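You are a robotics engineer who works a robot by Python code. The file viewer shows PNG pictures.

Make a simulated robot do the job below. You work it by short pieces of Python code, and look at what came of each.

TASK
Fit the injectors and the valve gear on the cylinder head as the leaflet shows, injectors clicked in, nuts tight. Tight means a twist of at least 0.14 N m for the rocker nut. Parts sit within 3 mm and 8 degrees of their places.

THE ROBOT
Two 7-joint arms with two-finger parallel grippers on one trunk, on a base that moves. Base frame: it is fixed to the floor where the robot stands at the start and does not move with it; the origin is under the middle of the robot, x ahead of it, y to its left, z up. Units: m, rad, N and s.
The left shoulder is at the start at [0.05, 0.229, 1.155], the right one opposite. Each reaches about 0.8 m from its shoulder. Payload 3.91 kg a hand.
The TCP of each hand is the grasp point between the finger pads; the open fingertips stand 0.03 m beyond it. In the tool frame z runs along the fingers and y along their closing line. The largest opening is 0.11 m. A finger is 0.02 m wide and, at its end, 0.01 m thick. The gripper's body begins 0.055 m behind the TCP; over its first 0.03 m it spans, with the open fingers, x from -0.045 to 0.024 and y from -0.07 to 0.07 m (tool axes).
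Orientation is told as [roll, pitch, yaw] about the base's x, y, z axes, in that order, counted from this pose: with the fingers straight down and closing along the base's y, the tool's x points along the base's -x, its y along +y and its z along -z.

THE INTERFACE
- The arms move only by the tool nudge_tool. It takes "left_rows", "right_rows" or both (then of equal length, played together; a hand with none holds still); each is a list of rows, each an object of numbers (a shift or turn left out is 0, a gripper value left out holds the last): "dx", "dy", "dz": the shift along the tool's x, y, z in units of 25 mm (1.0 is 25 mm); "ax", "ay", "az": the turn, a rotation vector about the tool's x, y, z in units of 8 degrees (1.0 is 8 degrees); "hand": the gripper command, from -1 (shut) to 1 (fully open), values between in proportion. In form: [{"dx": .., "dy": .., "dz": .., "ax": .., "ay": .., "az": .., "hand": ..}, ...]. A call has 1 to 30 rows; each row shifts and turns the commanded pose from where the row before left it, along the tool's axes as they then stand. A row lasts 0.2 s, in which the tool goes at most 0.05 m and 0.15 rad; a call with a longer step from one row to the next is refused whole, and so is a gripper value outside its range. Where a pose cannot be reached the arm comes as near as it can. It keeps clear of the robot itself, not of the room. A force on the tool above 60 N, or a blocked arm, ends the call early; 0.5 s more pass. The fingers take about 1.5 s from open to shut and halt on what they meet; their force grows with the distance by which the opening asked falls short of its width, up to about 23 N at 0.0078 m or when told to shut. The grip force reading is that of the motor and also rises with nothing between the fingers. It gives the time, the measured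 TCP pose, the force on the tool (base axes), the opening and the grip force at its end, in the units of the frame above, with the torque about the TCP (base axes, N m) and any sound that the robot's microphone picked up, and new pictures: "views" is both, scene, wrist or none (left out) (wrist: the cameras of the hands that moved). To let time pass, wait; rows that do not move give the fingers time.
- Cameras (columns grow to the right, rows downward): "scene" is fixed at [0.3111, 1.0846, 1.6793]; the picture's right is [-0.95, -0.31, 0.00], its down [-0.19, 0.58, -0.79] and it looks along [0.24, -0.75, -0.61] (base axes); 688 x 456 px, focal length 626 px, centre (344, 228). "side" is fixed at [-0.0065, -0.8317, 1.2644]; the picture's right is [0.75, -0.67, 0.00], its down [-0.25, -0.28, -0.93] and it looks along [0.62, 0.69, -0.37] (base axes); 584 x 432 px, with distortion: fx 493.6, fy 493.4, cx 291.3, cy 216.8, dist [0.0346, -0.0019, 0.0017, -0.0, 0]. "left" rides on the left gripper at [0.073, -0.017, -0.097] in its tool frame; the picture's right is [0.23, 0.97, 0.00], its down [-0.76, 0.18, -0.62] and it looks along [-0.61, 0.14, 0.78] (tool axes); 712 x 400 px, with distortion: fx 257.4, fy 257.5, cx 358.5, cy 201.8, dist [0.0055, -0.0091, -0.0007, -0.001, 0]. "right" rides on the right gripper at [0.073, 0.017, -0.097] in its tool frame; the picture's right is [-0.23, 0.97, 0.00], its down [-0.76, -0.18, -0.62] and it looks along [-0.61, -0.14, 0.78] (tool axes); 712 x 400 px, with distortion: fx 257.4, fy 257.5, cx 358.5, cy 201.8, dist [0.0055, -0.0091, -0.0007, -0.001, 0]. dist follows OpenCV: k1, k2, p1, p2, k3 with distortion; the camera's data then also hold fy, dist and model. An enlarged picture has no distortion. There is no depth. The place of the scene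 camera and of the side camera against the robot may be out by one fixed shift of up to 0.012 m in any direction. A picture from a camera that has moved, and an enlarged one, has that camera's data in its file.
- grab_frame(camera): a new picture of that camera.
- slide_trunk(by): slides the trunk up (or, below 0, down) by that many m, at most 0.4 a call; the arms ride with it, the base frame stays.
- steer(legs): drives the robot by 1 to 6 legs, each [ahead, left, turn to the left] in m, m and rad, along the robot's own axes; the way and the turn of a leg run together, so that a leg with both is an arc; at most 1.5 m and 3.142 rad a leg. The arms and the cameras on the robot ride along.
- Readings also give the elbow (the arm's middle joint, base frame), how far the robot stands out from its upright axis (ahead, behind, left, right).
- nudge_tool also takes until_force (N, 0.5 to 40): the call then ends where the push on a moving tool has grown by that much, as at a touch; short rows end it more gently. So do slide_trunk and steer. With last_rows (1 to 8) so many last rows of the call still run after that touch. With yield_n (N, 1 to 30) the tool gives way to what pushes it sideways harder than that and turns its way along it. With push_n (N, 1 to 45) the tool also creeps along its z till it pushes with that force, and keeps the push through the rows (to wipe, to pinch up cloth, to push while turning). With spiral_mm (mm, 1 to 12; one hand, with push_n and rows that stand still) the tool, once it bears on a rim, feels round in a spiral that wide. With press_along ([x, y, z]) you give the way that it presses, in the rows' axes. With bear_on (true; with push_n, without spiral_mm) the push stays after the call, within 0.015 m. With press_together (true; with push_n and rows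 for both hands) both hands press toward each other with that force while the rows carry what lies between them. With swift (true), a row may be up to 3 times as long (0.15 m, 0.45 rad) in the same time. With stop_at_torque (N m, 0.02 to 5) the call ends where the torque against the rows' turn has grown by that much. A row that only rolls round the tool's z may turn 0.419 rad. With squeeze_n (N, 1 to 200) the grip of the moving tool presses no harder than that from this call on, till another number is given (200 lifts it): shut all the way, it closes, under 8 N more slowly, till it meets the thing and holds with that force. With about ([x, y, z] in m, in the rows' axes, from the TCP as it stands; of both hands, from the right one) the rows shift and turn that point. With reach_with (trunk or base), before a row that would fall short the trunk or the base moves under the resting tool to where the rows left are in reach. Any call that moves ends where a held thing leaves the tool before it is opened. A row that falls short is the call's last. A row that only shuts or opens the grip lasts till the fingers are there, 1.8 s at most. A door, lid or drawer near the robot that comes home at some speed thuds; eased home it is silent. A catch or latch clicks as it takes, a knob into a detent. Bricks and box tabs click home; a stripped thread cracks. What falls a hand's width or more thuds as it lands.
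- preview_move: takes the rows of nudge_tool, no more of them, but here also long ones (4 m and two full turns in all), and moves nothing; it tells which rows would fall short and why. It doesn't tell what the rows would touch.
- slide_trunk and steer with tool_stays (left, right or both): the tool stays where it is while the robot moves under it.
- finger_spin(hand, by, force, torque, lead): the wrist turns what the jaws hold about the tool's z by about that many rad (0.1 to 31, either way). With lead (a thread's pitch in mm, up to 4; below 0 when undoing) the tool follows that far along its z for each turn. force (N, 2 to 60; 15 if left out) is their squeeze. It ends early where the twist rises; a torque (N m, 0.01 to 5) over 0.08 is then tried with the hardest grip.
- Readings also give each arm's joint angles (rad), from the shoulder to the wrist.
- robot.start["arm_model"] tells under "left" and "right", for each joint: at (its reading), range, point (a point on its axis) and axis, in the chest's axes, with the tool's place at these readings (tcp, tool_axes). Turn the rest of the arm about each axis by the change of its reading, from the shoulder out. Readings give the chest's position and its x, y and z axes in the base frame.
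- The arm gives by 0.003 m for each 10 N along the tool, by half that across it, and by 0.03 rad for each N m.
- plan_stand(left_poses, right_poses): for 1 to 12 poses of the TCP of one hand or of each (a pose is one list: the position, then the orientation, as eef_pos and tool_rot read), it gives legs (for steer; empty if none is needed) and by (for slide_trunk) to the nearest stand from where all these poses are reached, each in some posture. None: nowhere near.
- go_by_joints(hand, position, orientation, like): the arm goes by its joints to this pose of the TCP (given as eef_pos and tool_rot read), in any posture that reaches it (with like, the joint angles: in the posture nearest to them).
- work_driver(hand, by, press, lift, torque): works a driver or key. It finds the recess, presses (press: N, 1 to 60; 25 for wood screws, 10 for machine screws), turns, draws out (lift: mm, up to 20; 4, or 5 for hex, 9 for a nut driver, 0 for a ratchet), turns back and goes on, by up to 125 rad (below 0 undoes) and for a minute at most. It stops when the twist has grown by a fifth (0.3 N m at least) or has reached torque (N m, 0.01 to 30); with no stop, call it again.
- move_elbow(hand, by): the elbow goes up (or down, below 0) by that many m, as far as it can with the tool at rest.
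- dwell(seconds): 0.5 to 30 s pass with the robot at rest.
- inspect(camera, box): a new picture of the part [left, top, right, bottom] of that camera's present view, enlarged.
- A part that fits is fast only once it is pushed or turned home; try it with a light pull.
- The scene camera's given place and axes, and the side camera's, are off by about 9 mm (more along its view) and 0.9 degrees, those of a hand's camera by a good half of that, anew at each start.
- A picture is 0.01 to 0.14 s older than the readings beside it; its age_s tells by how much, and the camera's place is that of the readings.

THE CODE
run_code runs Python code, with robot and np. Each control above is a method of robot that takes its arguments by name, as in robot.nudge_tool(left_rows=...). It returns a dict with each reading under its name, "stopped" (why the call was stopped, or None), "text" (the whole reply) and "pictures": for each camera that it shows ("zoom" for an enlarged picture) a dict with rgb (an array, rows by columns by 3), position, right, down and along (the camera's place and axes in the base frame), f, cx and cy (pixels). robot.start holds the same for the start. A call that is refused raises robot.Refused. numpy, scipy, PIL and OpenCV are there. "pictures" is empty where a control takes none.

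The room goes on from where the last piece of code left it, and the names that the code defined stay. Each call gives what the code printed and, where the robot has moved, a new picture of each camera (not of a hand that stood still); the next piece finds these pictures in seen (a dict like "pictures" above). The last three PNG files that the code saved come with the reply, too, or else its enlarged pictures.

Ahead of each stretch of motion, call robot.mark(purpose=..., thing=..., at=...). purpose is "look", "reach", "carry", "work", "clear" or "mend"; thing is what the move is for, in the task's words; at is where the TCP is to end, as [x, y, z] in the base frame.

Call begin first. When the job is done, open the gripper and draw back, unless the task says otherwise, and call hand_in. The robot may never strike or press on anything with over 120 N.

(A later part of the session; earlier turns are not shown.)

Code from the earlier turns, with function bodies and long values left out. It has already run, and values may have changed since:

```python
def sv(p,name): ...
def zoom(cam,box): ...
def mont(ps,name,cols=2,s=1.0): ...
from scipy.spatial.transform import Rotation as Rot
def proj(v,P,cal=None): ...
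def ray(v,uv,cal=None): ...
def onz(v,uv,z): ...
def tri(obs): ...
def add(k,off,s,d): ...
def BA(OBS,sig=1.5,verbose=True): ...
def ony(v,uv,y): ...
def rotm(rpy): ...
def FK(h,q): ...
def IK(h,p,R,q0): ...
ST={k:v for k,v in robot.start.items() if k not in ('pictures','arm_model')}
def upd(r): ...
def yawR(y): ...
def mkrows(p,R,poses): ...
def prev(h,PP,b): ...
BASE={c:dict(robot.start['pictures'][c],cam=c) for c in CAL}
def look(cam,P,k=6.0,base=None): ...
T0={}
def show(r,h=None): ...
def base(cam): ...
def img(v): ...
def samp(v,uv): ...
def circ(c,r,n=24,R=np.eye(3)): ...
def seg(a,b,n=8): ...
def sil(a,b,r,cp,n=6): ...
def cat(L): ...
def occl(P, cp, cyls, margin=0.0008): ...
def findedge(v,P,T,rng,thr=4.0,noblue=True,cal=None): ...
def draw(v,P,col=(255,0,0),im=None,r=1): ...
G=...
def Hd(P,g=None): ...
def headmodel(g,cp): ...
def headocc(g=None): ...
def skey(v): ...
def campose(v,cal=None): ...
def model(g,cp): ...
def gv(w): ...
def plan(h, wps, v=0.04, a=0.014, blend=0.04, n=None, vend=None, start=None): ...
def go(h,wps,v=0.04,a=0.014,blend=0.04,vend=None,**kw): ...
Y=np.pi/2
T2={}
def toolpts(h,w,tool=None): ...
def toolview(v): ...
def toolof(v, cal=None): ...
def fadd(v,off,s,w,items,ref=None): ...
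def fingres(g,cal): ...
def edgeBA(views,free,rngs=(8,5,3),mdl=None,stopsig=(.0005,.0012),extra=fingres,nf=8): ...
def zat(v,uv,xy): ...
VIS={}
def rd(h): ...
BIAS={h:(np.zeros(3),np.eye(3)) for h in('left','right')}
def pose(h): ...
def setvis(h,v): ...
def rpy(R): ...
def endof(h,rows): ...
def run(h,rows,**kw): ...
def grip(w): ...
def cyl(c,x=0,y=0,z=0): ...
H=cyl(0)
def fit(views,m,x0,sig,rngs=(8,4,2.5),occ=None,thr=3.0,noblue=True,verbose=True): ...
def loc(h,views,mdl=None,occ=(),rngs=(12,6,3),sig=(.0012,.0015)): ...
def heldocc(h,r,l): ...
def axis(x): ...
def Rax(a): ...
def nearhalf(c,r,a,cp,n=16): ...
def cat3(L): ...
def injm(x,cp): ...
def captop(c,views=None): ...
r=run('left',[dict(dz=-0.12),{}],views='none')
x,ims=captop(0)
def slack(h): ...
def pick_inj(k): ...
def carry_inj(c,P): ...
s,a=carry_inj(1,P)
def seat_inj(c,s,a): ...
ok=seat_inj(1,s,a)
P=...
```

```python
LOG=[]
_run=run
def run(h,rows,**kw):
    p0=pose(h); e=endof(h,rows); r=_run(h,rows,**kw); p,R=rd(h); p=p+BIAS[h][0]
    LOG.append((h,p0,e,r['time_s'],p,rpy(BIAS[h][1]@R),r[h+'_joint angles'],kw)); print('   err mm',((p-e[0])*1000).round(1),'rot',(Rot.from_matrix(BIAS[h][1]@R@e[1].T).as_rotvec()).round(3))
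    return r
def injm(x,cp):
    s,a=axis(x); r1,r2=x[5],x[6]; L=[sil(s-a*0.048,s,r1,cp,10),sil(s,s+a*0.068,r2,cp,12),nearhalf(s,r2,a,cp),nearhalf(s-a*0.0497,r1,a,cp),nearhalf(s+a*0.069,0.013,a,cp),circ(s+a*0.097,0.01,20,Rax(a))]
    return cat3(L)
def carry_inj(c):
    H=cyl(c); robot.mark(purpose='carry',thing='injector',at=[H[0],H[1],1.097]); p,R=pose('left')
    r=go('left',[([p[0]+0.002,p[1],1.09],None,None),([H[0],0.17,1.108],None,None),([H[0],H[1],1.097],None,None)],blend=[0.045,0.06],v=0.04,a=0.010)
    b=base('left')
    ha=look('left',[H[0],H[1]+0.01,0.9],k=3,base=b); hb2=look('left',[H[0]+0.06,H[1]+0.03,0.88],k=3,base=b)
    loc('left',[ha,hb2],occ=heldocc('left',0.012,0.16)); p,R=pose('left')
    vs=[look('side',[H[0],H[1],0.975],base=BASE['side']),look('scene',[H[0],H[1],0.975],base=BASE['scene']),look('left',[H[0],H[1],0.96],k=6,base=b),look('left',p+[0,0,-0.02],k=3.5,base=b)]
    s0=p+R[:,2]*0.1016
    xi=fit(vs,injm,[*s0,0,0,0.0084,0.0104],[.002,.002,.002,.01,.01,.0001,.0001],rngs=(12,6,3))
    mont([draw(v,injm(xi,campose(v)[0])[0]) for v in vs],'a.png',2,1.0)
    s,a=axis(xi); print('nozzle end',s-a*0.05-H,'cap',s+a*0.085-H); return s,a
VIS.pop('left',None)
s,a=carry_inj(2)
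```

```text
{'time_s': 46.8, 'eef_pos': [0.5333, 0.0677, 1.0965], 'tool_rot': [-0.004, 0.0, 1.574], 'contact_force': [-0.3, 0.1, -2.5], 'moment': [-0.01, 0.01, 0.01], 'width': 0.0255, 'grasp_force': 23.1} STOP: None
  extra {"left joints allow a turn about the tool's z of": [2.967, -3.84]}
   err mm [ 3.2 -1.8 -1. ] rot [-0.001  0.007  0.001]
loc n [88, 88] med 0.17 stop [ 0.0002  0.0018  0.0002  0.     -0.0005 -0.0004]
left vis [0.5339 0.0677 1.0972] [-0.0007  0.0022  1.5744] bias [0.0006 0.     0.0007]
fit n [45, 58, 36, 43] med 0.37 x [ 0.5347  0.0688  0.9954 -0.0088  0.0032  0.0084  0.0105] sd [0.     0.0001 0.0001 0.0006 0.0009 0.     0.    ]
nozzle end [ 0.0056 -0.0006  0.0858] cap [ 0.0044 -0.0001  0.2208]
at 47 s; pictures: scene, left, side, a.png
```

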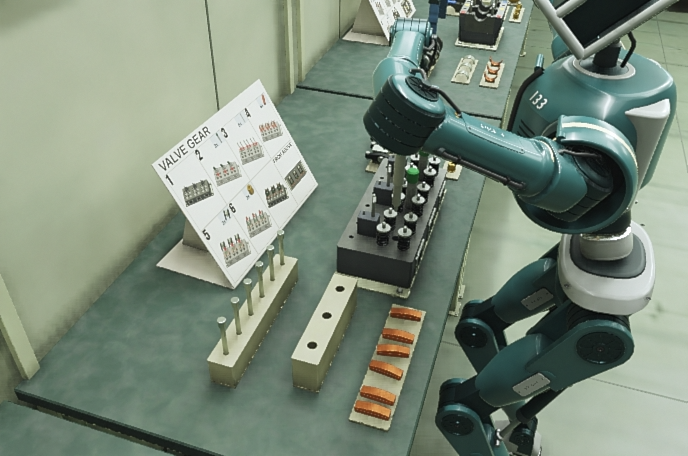

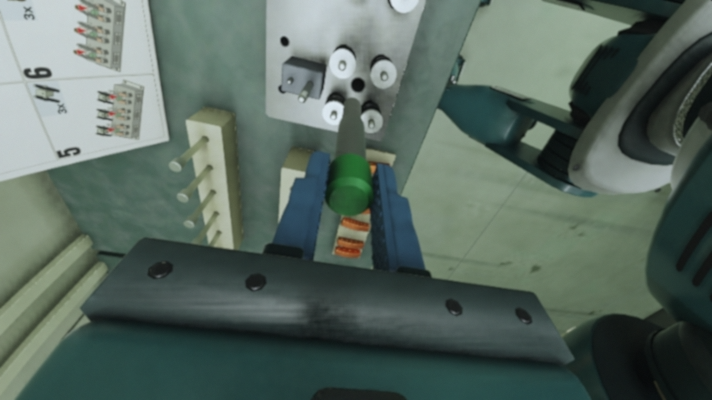

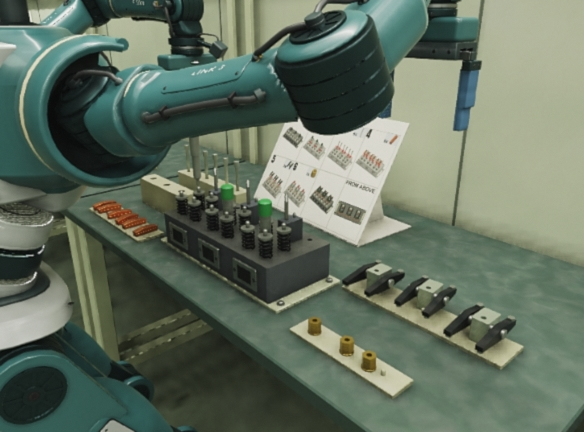

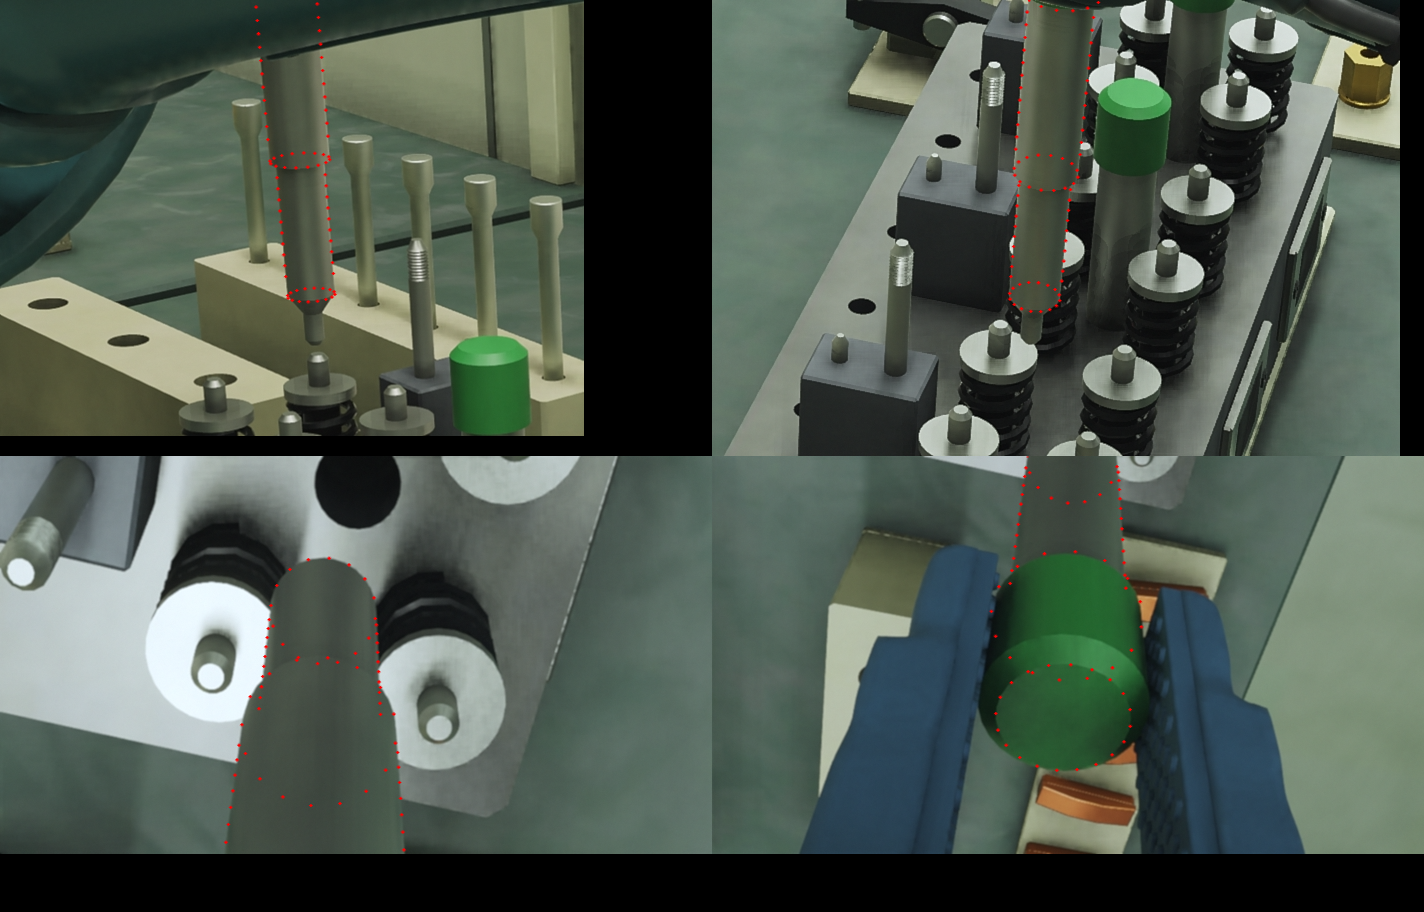

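```python
def seat_inj(c,s,a):
    H=cyl(c); p,R=pose('left'); off=p-(s-a*0.02); tx=H[:2]+off[:2]; dz=p[2]-s[2]
    robot.mark(purpose='carry',thing='injector',at=[tx[0],tx[1],H[2]+dz])
    r=go('left',[([tx[0]-0.001,tx[1],p[2]-0.03],R,None),([tx[0]-0.001,tx[1],H[2]+dz+0.06],R,None)],v=0.025,a=0.01,vend=0.005,views='none')
    r=go('left',[([*tx,H[2]+dz-0.0005],R,None)],v=0.005,a=0.005,until_force=10,views='none')
    if r['left_eef_pos'][2]>H[2]+dz+0.006: print('stuck high'); return False
    robot.mark(purpose='work',thing='injector',at=[tx[0],tx[1],H[2]+dz])
    r=run('left',[{}]*6,push_n=28,views='none'); heard=r.get('heard'); F=r['left_contact_force'][2]
    d=(F+6)/2250/0.025
    r=run('left',[dict(dz=-d/4)]*4+[{}],views='none')
    x,ims=captop(c); print('after pull',x-H,heard); mont(ims,'b.png',2)
    return abs(x[2]-H[2]-0.0969)<0.0006 and r['left_contact_force'][2]<-4.5 and heard=='snap'
ok=seat_inj(2,s,a); print(ok)
def rodm(x,cp):
    # x: top centre, tilt, shaft radius
    t,a=axis(x); return cat3([circ(t,0.007,16,Rax(a)),sil(t-a*0.075,t-a*0.022,x[5],cp,8),sil(t-a*0.012,t-a*0.001,0.007,cp,3)])
xr=fit([T0['scene','p0'],T0['side','p0'],T2['left','p1']],rodm,[G['px1'],G['py1'],G['pz'],0,0,0.0043],[.001,.001,.001,.01,.01,.001],rngs=(4,2))
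mont([draw(v,rodm(xr,campose(v)[0])[0]) for v in (T0['scene','p0'],T0['side','p0'])],'a.png',2)
```

```text
{'time_s': 48.3, 'eef_pos': [0.5265, 0.0695, 1.0201], 'tool_rot': [-0.002, 0.0, 1.574], 'contact_force': [-0.2, -0.5, -2.7], 'moment': [0.0, -0.01, 0.0], 'width': 0.0255, 'grasp_force': 22.7} STOP: None
  extra {"left joints allow a turn about the tool's z of": [2.967, -3.665]}
   err mm [-0.5  1.3 -0.6] rot [-0.     0.002 -0.   ]
{'time_s': 51.1, 'eef_pos': [0.5278, 0.0701, 0.962], 'tool_rot': [-0.007, 0.0, 1.574], 'contact_force': [1.7, -1.2, 2.2], 'moment': [-0.08, -0.19, -0.02], 'width': 0.0255, 'grasp_force': 23.2} STOP: None
  extra {"left joints allow a turn about the tool's z of": [2.967, -3.491]}
   err mm [-0.2  1.9  1.8] rot [ 0.    -0.003  0.   ]
{'time_s': 52.5, 'eef_pos': [0.5299, 0.0686, 0.9589], 'tool_rot': [-0.007, -0.002, 1.574], 'contact_force': [4.4, -0.9, 23.6], 'moment': [0.04, 0.17, 0.02], 'width': 0.0255, 'grasp_force': 23.2} STOP: None
  extra {'left_mean force': [4.47, -0.44, 19.12], 'right_mean force': [0.09, 0.03, -0.26], "left joints allow a turn about the tool's z of": [2.967, -2.967], 'heard': 'snap'}
   err mm [ 1.9  0.4 -1.3] rot [ 0.002 -0.003 -0.   ]
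{'time_s': 53.6, 'eef_pos': [0.53, 0.0687, 0.9589], 'tool_rot': [-0.005, -0.002, 1.575], 'contact_force': [5.8, -7.3, -10.5], 'moment': [-0.14, -0.06, 0.03], 'width': 0.0255, 'grasp_force': 23.7} STOP: None
  extra {"left joints allow a turn about the tool's z of": [2.967, -3.491]}
   err mm [  0.1   0.1 -13.2] rot [-0.     0.002  0.001]
fit n [20, 33] med 0.27 x [0.5296 0.0692 0.9564] sd [0.0001 0.0002 0.0001]
after pull [-0.      0.      0.0969] snap
True
fit n [38, 38, 37] med 0.39 x [ 0.7323  0.2487  0.9188 -0.0017 -0.0031  0.0044] sd [0.0001 0.0001 0.0001 0.0022 0.0021 0.0001]
at 54 s; pictures: scene, left, side, b.png, a.png
```

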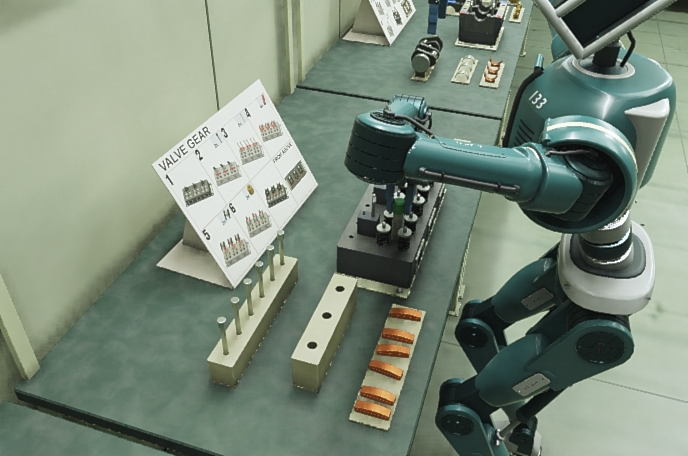

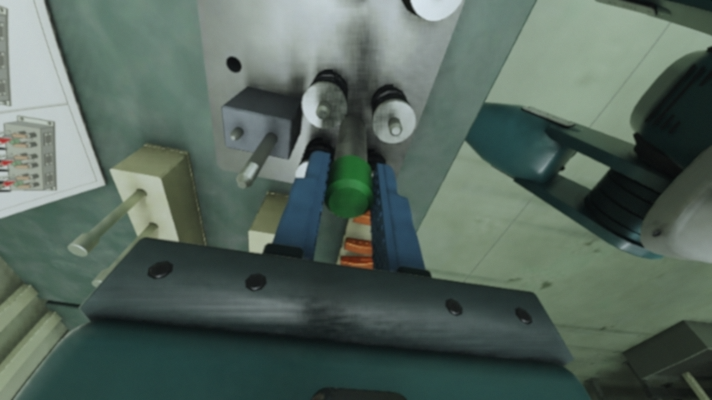

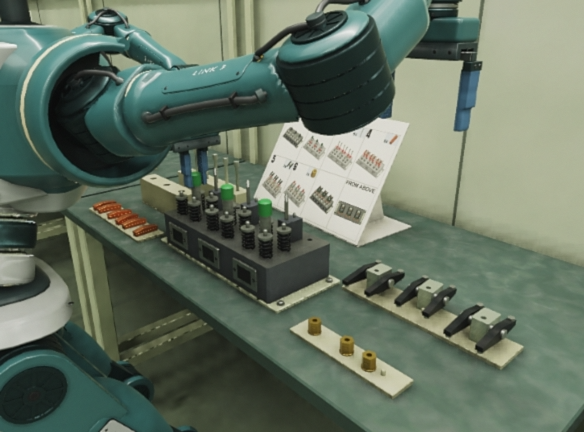

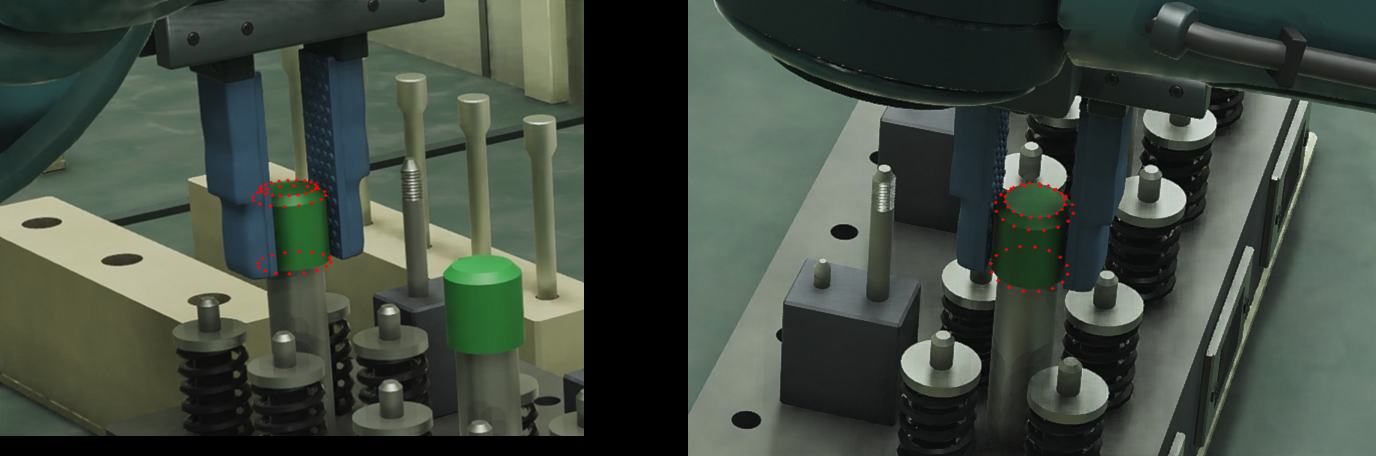

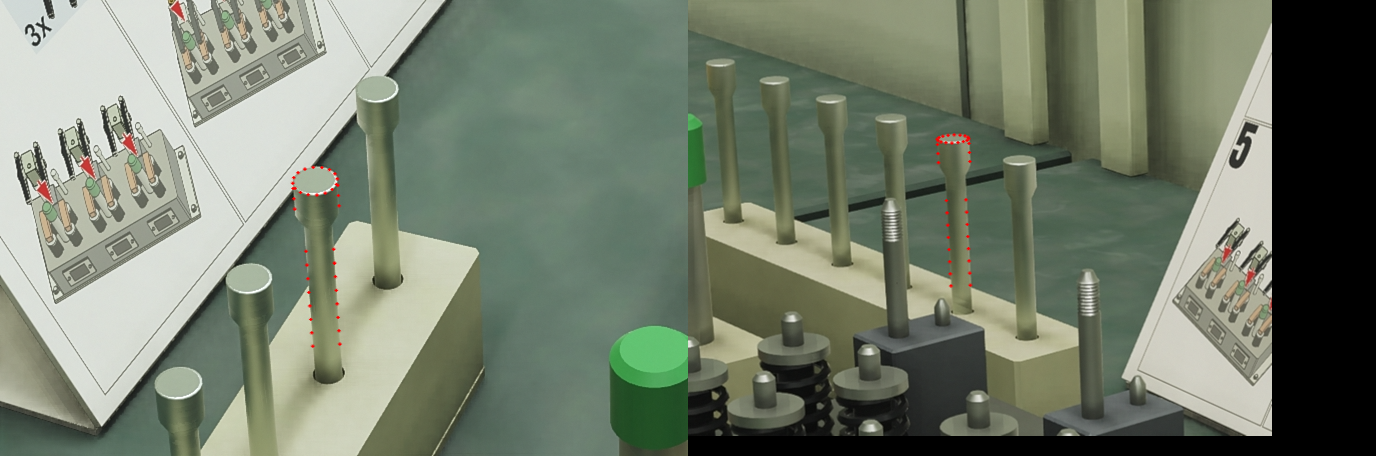

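```python
def rodloc(ks):
    def m(g,cp):
        L=[]
        for k in ks:
            t=np.array([g['px%d'%k],g['py%d'%k],g['pz']]); L+=[circ(t,0.007,20),sil(t-[0,0,0.075],t-[0,0,0.025],0.0044,cp,6)]
        for k in range(6):
            if k not in ks: L.append(circ([g['px%d'%k],g['py%d'%k],0.8371],0.0052,14))
        return cat(L)
    return m
def hover_rod(k,zclear,wopen):
    p,R=pose('left'); P=np.array([G['px%d'%k],G['py%d'%k],0.9355])
    robot.mark(purpose='reach',thing='push rod',at=list(P))
    go('left',[([p[0],p[1],zclear],None,None),([P[0],P[1]-0.02,zclear-0.01],Y,0.034),([P[0],P[1],0.968],Y,0.034)],blend=[0.03,0.04],v=0.045,a=0.011,views='none')
    b=base('left'); vs=[look('left',[P[0],P[1]+0.005,0.89],k=2.5,base=b)]
    m=rodloc(list(range(k,6))); loc('left',vs,mdl=m,rngs=(14,7,3))
    mont([draw(vs[0],m(G,campose(vs[0])[0])[0])],'a.png',1); return P
p,R=pose('left')
robot.mark(purpose='clear',thing='injector',at=[p[0],p[1],1.0])
run('left',grip(0.044),views='none')
p,R=pose('left'); VIS['left']=(p+[-0.0015,0.002,0.004],R)
P=hover_rod(0,1.025,0.034)
```

```text
{'time_s': 55.0, 'eef_pos': [0.5301, 0.0686, 0.9591], 'tool_rot': [-0.003, -0.002, 1.575], 'contact_force': [0.1, 0.4, 0.5], 'moment': [0.0, -0.03, -0.02], 'width': 0.0445, 'grasp_force': 0.0} STOP: None
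  extra {'left_mean force': [0.07, -0.03, -0.93], 'right_mean force': [0.08, 0.07, 0.14], "left joints allow a turn about the tool's z of": [2.967, -3.491]}
   err mm [ 0.1 -0.1  0.2] rot [-0.     0.002 -0.   ]
{'time_s': 57.7, 'eef_pos': [0.7306, 0.1988, 0.9657], 'tool_rot': [-0.005, -0.003, 1.573], 'contact_force': [0.1, -0.9, -0.1], 'moment': [0.0, -0.01, 0.01], 'width': 0.0342, 'grasp_force': 0.1} STOP: None
  extra {"left joints allow a turn about the tool's z of": [2.094, -4.014]}
   err mm [-1.2  0.1 -1.6] rot [ 0.001 -0.002  0.003]
loc n [66] med 0.78 stop [ 0.0002  0.0001 -0.0014 -0.0001  0.0001 -0.0001]
left vis [0.7297 0.1977 0.9673] [-0.0049 -0.0008  1.5741] bias [-0.0009 -0.0011  0.0016]
at 58 s; pictures: scene, left, side, a.png
```

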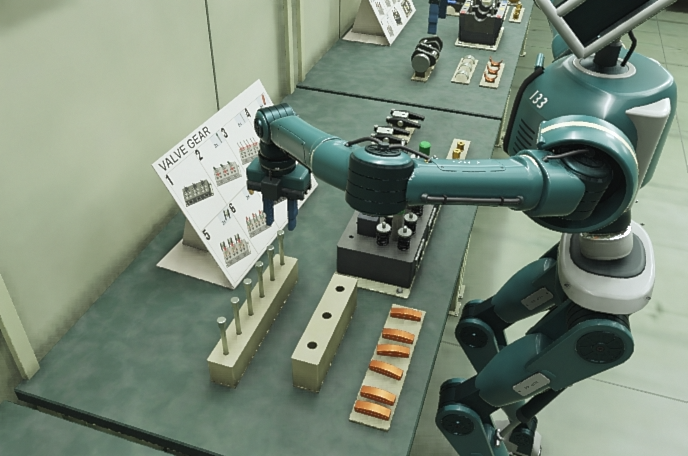

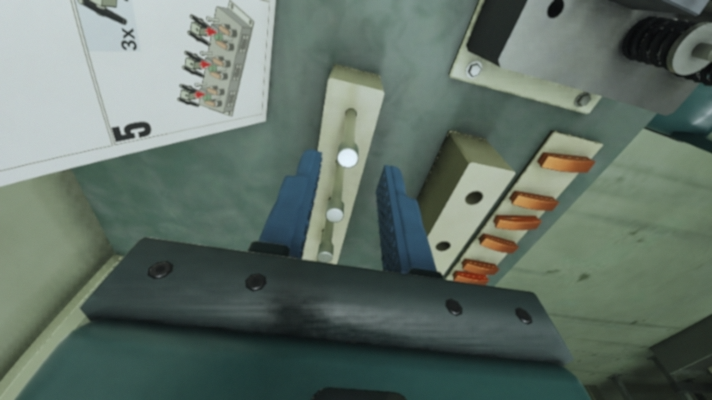

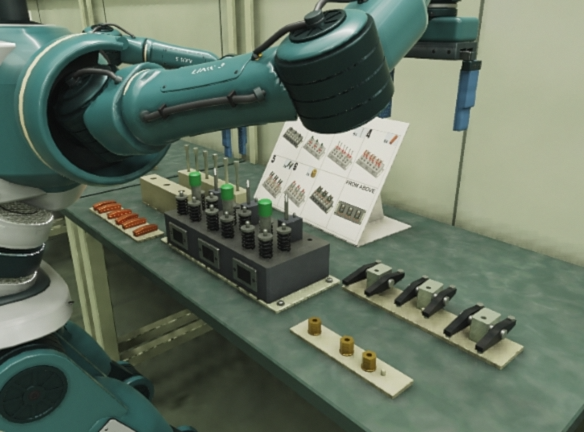

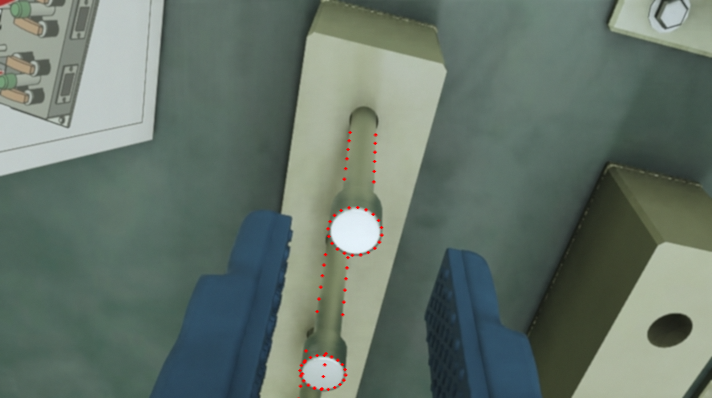

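```python
def rodloc(ks):
    def m(g,cp):
        L=[]
        for k in ks:
            t=np.array([g['px%d'%k],g['py%d'%k],g['pz']+0.0005]); L+=[circ(t,0.0066,20)]
            if k==ks[0]: L+=[sil(t-[0,0,0.075],t-[0,0,0.03],0.0044,cp,6)]
        for k in range(6):
            if k not in ks: L.append(circ([g['px%d'%k],g['py%d'%k],0.8371],0.0052,14))
        return cat(L)
    return m
def hole(k): return cyl(k//2,0.09,(-0.026,0.026)[k%2])
def take_rod(k,P):
    p,R=pose('left')
    r=run('left',plan('left',[([P[0],P[1],0.95],None,None),(P,None,None)],v=0.015,a=0.008)+[{}]+grip(0),views='none')
    return r
def carry_rod(k,P,zh=1.022):
    H=hole(k); robot.mark(purpose='carry',thing='push rod',at=[H[0],H[1],0.9365])
    return go('left',[([P[0],P[1],1.045],None,None),([H[0]+0.012,H[1]+0.02,1.07],None,None),([H[0],H[1],1.045],None,None),([H[0],H[1],zh],None,None)],blend=[0.04,0.04,0.02],v=0.042,a=0.010,views='none')
r=take_rod(0,P)
if 0.011<r['left_width']<0.016:
    carry_rod(0,P); H=hole(0); b=base('left')
    va=look('left',[H[0]-0.04,H[1]+0.03,0.89],k=2.5,base=b); loc('left',[va],occ=heldocc('left',0.008,0.15)); p,R=pose('left')
    vs=[look('side',[H[0],H[1],0.92],base=BASE['side']),look('scene',[H[0],H[1],0.92],base=BASE['scene']),look('left',[H[0],H[1],0.9],k=6,base=b),look('left',p+[0,0,-0.02],k=4,base=b)]
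    mont(vs+[draw(va,model(G,campose(va)[0])[0])],'a.png',2,1.1)
```

```text
{'time_s': 59.5, 'eef_pos': [0.7314, 0.1997, 0.9346], 'tool_rot': [-0.005, -0.001, 1.573], 'contact_force': [-0.4, 0.1, 0.0], 'moment': [-0.01, 0.03, 0.01], 'width': 0.0128, 'grasp_force': 23.5} STOP: None
  extra {'left_mean force': [0.03, -0.03, 0.04], 'right_mean force': [0.19, -0.16, 0.07], "left joints allow a turn about the tool's z of": [2.094, -4.014]}
   err mm [-1.8 -0.1  0.7] rot [-0.002 -0.     0.   ]
{'time_s': 63.3, 'eef_pos': [0.6191, -0.1957, 1.0202], 'tool_rot': [-0.005, -0.001, 1.573], 'contact_force': [1.3, 0.4, -0.6], 'moment': [0.0, -0.02, -0.01], 'width': 0.0128, 'grasp_force': 22.8} STOP: None
  extra {"left joints allow a turn about the tool's z of": [2.618, -3.316]}
   err mm [-1.3 -0.4 -0.2] rot [-0.002 -0.     0.   ]
loc n [66] med 0.15 stop [-0.001   0.0015  0.0001 -0.0004 -0.0002  0.0003]
left vis [ 0.6185 -0.1968  1.0211] [-0.0057 -0.0009  1.5745] bias [-0.0006 -0.0011  0.0009]
at 63 s; pictures: scene, left, side, a.png
```

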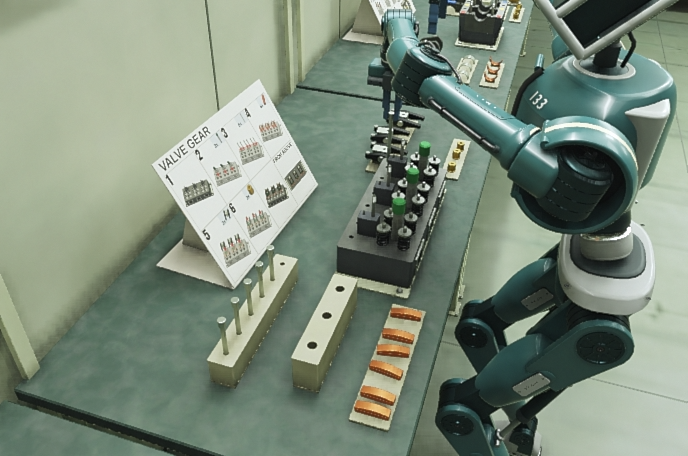

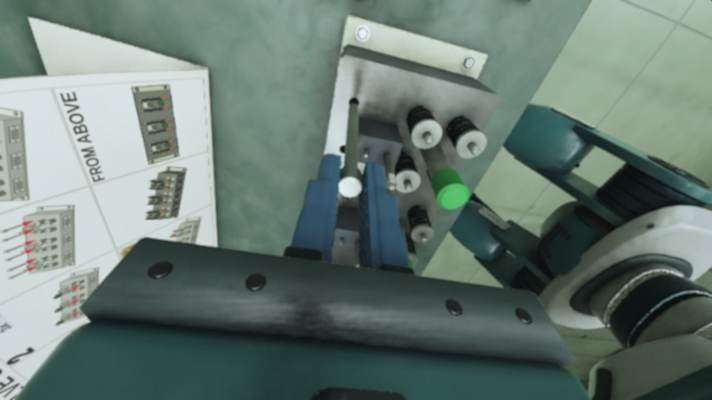

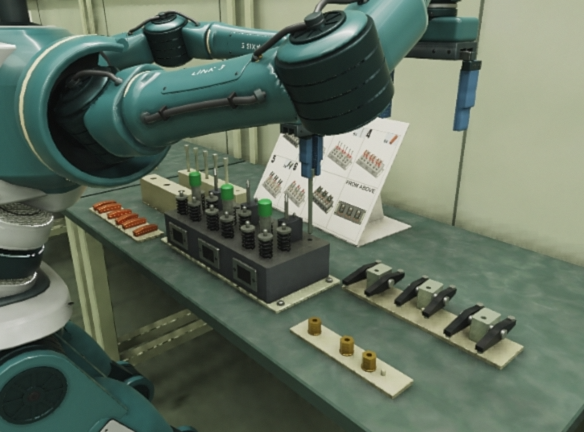

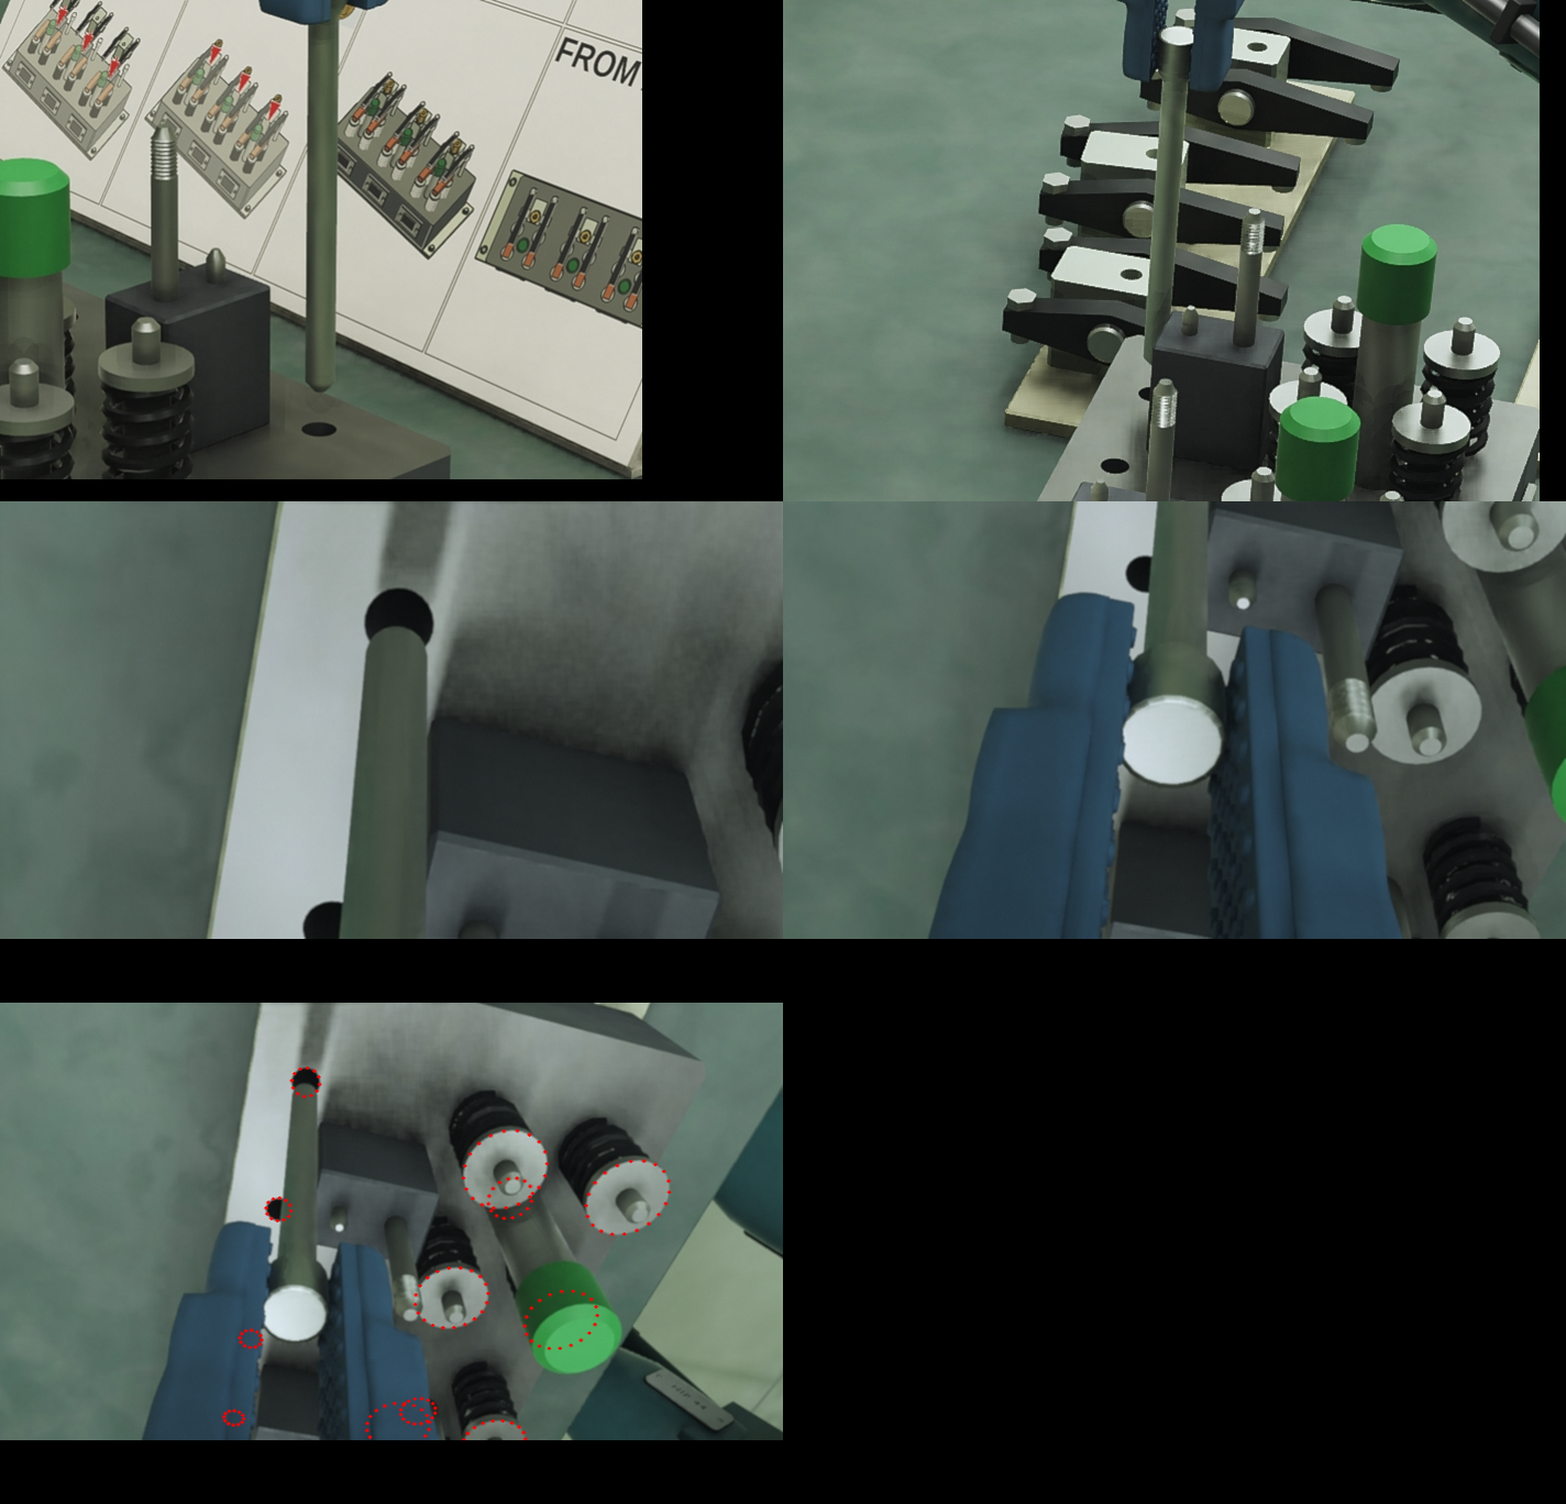

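```python
EXTRA=[(cyl(c)[0],cyl(c)[1],0.0105,G['z'],G['z']+0.07) for c in range(3)]+[(cyl(c)[0],cyl(c)[1],0.013,G['z']+0.069,G['z']+0.097) for c in range(3)]
_headocc=headocc
def headocc(g=None): return _headocc(g)+EXTRA
def headloc(g,cp):
    L=[]
    for c in range(3):
        for a_ in(-1,1):
            for b_ in(-1,1): L.append(circ(cyl(c,a_*g['vx'],b_*g['vy'],g['rz']),g['rr'],24))
            L.append(circ(cyl(c,g['hx'],a_*g['hy']),g['hr'],16))
        L.append(circ(cyl(c,0,0,0.097),0.01,20)); L.append(circ(cyl(c,0.052,0,0.098),0.002,8))
    return cat(L)
def rodh(x,cp):
    t,a=axis(x); Lc=x[5]
    return cat3([circ(t,0.0066,20,Rax(a)),sil(t-a*(Lc+0.008),t-a*0.015,0.0045,cp,16),nearhalf(t-a*Lc,0.0045,a,cp,20)])
print(zat(vs[0],(320/1.1,389/1.1),H[:2]),zat(vs[0],(320/1.1,379/1.1),H[:2]))
t0=p+R[:,2]*0.017
xr=fit(vs,rodh,[*t0,0,0,0.127],[.002,.002,.002,.015,.015,.003],rngs=(10,5,3),occ=headocc())
t,a=axis(xr); print('end',t-a*xr[5]-H,'top',t-H, 'in hand',R.T@(t-p))
mont([draw(v,rodh(xr,campose(v)[0])[0]) for v in vs],'a.png',2,1.1)
```

```text
[ 0.6197 -0.1966  0.8725] [ 0.6196 -0.1966  0.8758]
fit n [36, 50, 34, 26] med 0.45 x [ 0.6188 -0.1969  1.0057 -0.0038 -0.0038  0.1301] sd [0.0001 0.0001 0.0001 0.0008 0.001  0.0002]
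end [-0.0002  0.      0.0161] top [-0.0007 -0.0005  0.1462] in hand [ 0.0001 -0.0002  0.0154]
at 63 s; pictures: a.png
```

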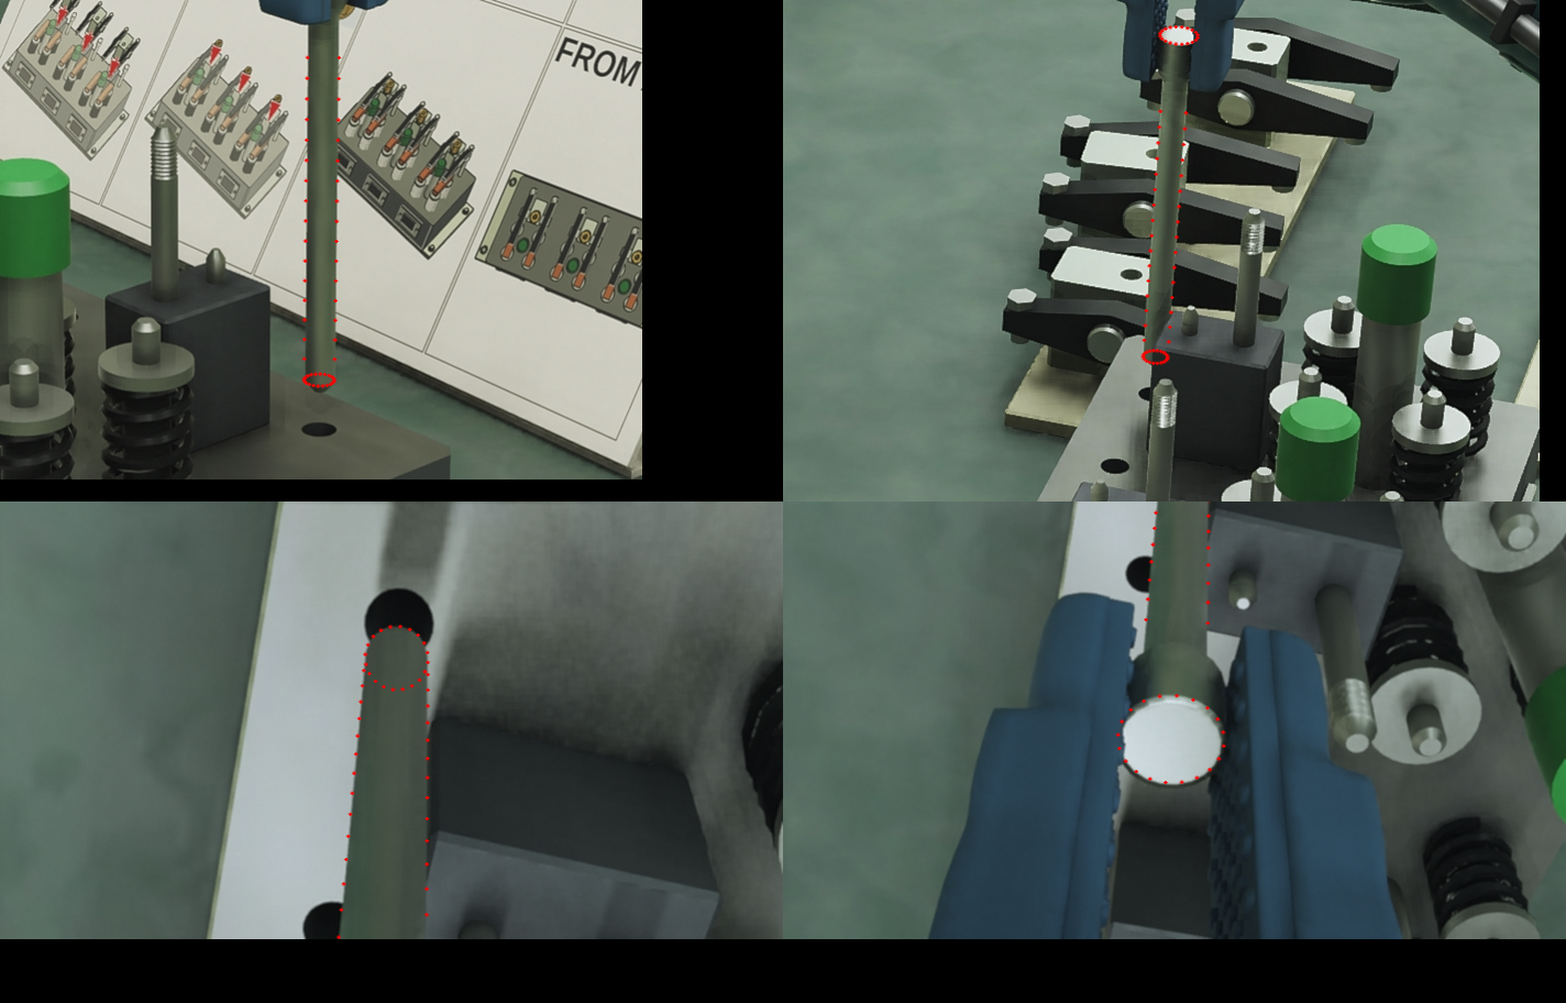

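```python
off=p-(t-a*0.11); tx=H[:2]+off[:2]
robot.mark(purpose='carry',thing='push rod',at=[tx[0],tx[1],0.9365])
r=go('left',[([*tx,0.929],None,None)],v=0.005,a=0.005,until_force=5,views='none')
vs=[look('side',[H[0],H[1],0.91],base=BASE['side']),look('scene',[H[0],H[1],0.91],base=BASE['scene'])]
mont(vs,'a.png',2,1.1)
```

```text
{'time_s': 67.8, 'eef_pos': [0.619, -0.1963, 0.9359], 'tool_rot': [-0.003, -0.004, 1.574], 'contact_force': [-0.5, -0.5, 1.2], 'moment': [-0.01, -0.03, -0.01], 'width': 0.0128, 'grasp_force': 23.0} STOP: stopped in row 20 (left hand): the force on the tool changed by as much as was asked; the commanded pose now lies on the row's line, as far along as the tool got
  extra {"left joints allow a turn about the tool's z of": [2.618, -3.316], 'stopped in row 20 (left hand)': "the force on the tool changed by as much as was asked; the commanded pose now lies on the row's line, as far along as the tool got"}
   err mm [-0.4 -0.7  7.8] rot [0.003 0.002 0.001]
at 68 s; pictures: scene, left, side, a.png
```

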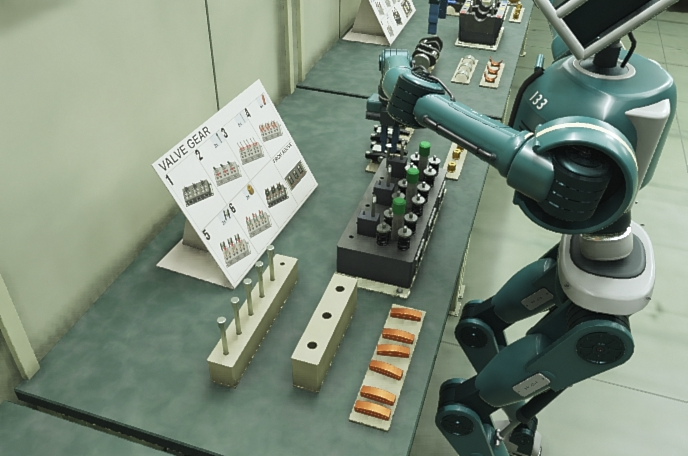

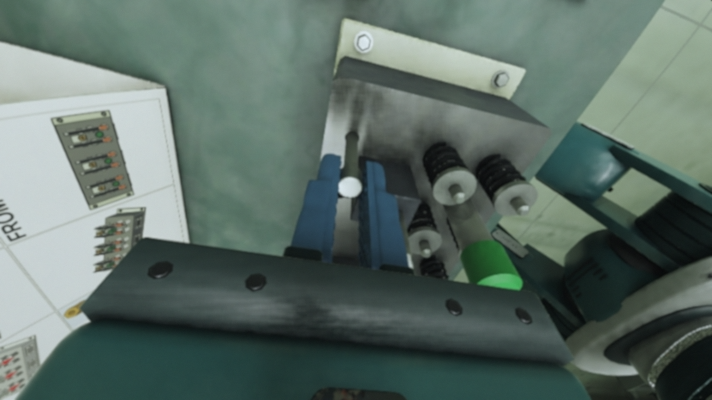

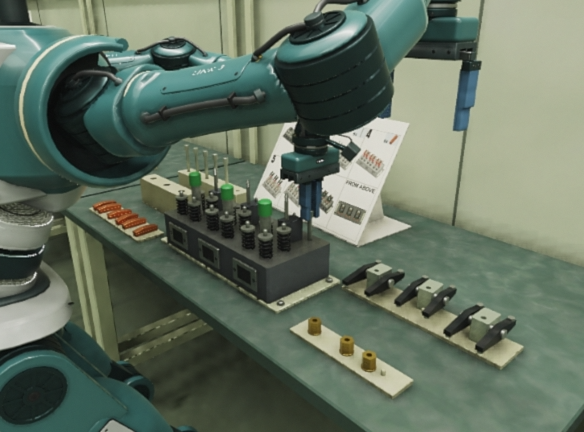

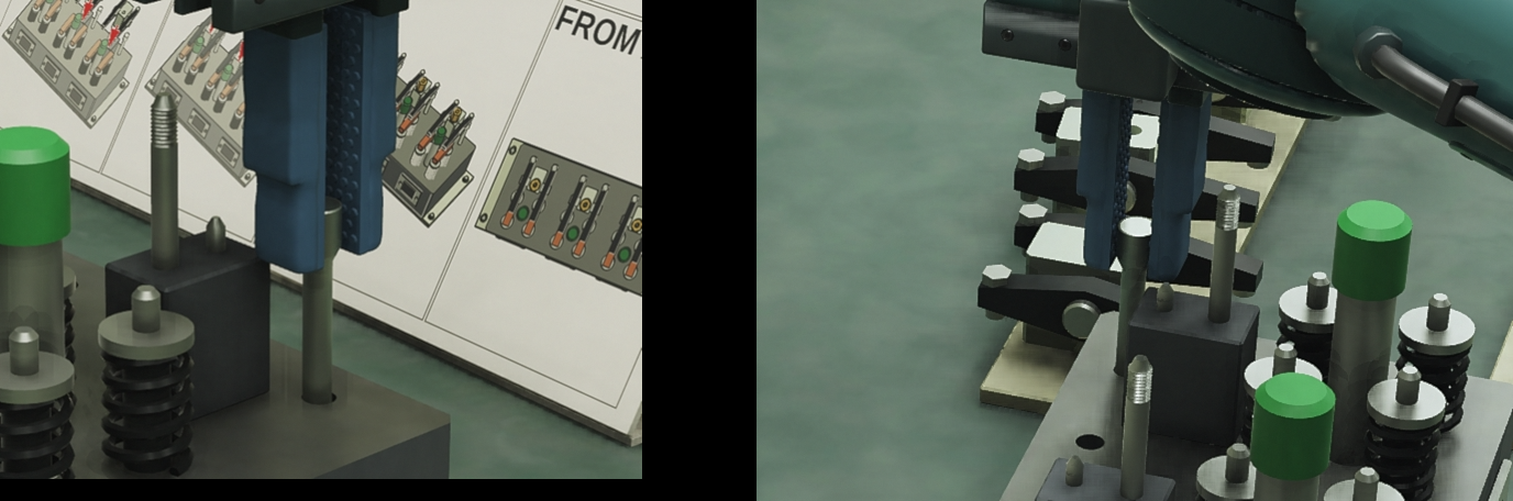

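```python
def release_rod():
    p,R=pose('left'); robot.mark(purpose='clear',thing='push rod',at=[p[0],p[1],0.99])
    run('left',grip(0.030),views='none')
def hover_rod(k):
    p,R=pose('left'); P=np.array([G['px%d'%k],G['py%d'%k],0.9355])
    robot.mark(purpose='reach',thing='push rod',at=list(P))
    go('left',[([p[0],p[1],0.995],None,None),([P[0]+0.001,P[1]-0.02,0.99],None,0.034),([P[0]+0.001,P[1],0.968],None,0.034)],blend=[0.03,0.04],v=0.045,a=0.011,views='none')
    b=base('left'); vs=[look('left',[P[0],P[1]+0.005,0.89],k=2.5,base=b)]
    m=rodloc(list(range(k,6))); loc('left',vs,mdl=m,rngs=(14,7,3))
    return P
def meas_rod(k):
    H=hole(k); b=base('left')
    va=look('left',[H[0]-0.04,H[1]+0.01,0.89],k=2.2,base=b); loc('left',[va],mdl=headloc,occ=heldocc('left',0.008,0.15)); p,R=pose('left')
    vs=[look('side',[H[0],H[1],0.93],base=BASE['side']),look('scene',[H[0],H[1],0.93],base=BASE['scene']),look('left',[H[0],H[1],0.9],k=6,base=b),look('left',p+[0,0,-0.02],k=4,base=b)]
    t0=p+R[:,2]*0.016
    xr=fit(vs,rodh,[*t0,0,0,0.1301],[.002,.002,.002,.015,.015,.0001],rngs=(10,5,3),occ=headocc())
    t,a=axis(xr); print('end',t-a*xr[5]-H,'top',t-H, 'in hand',R.T@(t-p))
    mont([draw(v,rodh(xr,campose(v)[0])[0]) for v in vs],'a.png',2,0.9); return t,a
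def insert_rod(k,t,a):
    H=hole(k); p,R=pose('left'); off=p-(t-a*0.12); tx=H[:2]+off[:2]; zt=G['z']+0.062+(p[2]-t[2])
    robot.mark(purpose='carry',thing='push rod',at=[tx[0],tx[1],zt])
    r=go('left',[([*tx,p[2]-0.007],None,None),([*tx,zt-0.005],None,None)],v=0.005,a=0.005,blend=0.002,until_force=5,views='none')
    dz=pose('left')[0][2]-zt; print('depth err',dz)
    if abs(dz)<0.002: EXTRA.append((H[0],H[1],0.007,G['z'],G['z']+0.062)); return True
    return False
def fetch_rod(k):
    release_rod(); P=hover_rod(k); r=take_rod(k,P)
    assert 0.011<r['left_width']<0.016
    carry_rod(k,P); return meas_rod(k)
EXTRA.append((H[0],H[1],0.007,G['z'],G['z']+0.062))
t,a=fetch_rod(1)
```

```text
{'time_s': 68.6, 'eef_pos': [0.6191, -0.1962, 0.9359], 'tool_rot': [-0.003, -0.004, 1.574], 'contact_force': [-0.4, -0.3, -0.2], 'moment': [0.01, -0.02, 0.04], 'width': 0.0298, 'grasp_force': 0.1} STOP: None
  extra {'left_mean force': [0.1, 0.05, 0.56], 'right_mean force': [0.03, -0.17, -0.15], "left joints allow a turn about the tool's z of": [2.618, -3.316]}
   err mm [0.1 0.1 0. ] rot [0. 0. 0.]
{'time_s': 72.3, 'eef_pos': [0.7374, 0.2493, 0.9685], 'tool_rot': [-0.001, -0.002, 1.574], 'contact_force': [0.5, 0.5, -0.4], 'moment': [0.01, -0.03, 0.01], 'width': 0.034, 'grasp_force': 0.0} STOP: None
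  extra {"left joints allow a turn about the tool's z of": [1.92, -4.014]}
   err mm [ 3.4 -0.4  1.4] rot [-0.002  0.002  0.   ]
loc n [49] med 0.35 stop [ 0.      0.0011 -0.0006 -0.0003  0.0002  0.0002]
left vis [0.7366 0.249  0.9693] [-0.0012 -0.0021  1.5727] bias [-0.0008 -0.0003  0.0008]
{'time_s': 74.0, 'eef_pos': [0.7325, 0.2501, 0.9345], 'tool_rot': [-0.001, -0.002, 1.572], 'contact_force': [-0.7, 0.3, 0.1], 'moment': [0.0, -0.02, -0.01], 'width': 0.013, 'grasp_force': 22.6} STOP: None
  extra {'left_mean force': [0.17, 0.0, -0.11], 'right_mean force': [0.0, -0.04, -0.01], "left joints allow a turn about the tool's z of": [1.92, -4.014]}
   err mm [-0.7  1.3 -0.2] rot [ 0.     0.    -0.002]
{'time_s': 77.7, 'eef_pos': [0.6182, -0.1431, 1.019], 'tool_rot': [-0.001, -0.002, 1.572], 'contact_force': [0.2, -0.5, -1.3], 'moment': [-0.03, -0.02, 0.0], 'width': 0.013, 'grasp_force': 23.4} STOP: None
  extra {"left joints allow a turn about the tool's z of": [2.793, -3.491]}
   err mm [-2.2  1.1 -2.2] rot [ 0.     0.    -0.002]
loc n [148] med 0.14 stop [ 0.0017  0.0017 -0.0012  0.0004  0.0015  0.0007]
left vis [ 0.6174 -0.144   1.0192] [-0.0007 -0.003   1.572 ] bias [-0.0008 -0.0009  0.0002]
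fit n [28, 56, 33, 29] med 0.57 x [ 0.6177 -0.1449  1.0046 -0.0044 -0.0032  0.1301] sd [0.0001 0.0001 0.0001 0.0008 0.0009 0.0001]
end [-0.0013  0.      0.0149] top [-0.0019 -0.0004  0.145 ] in hand [ 0.0009 -0.0002  0.0146]
at 78 s; pictures: scene, left, side, a.png
```

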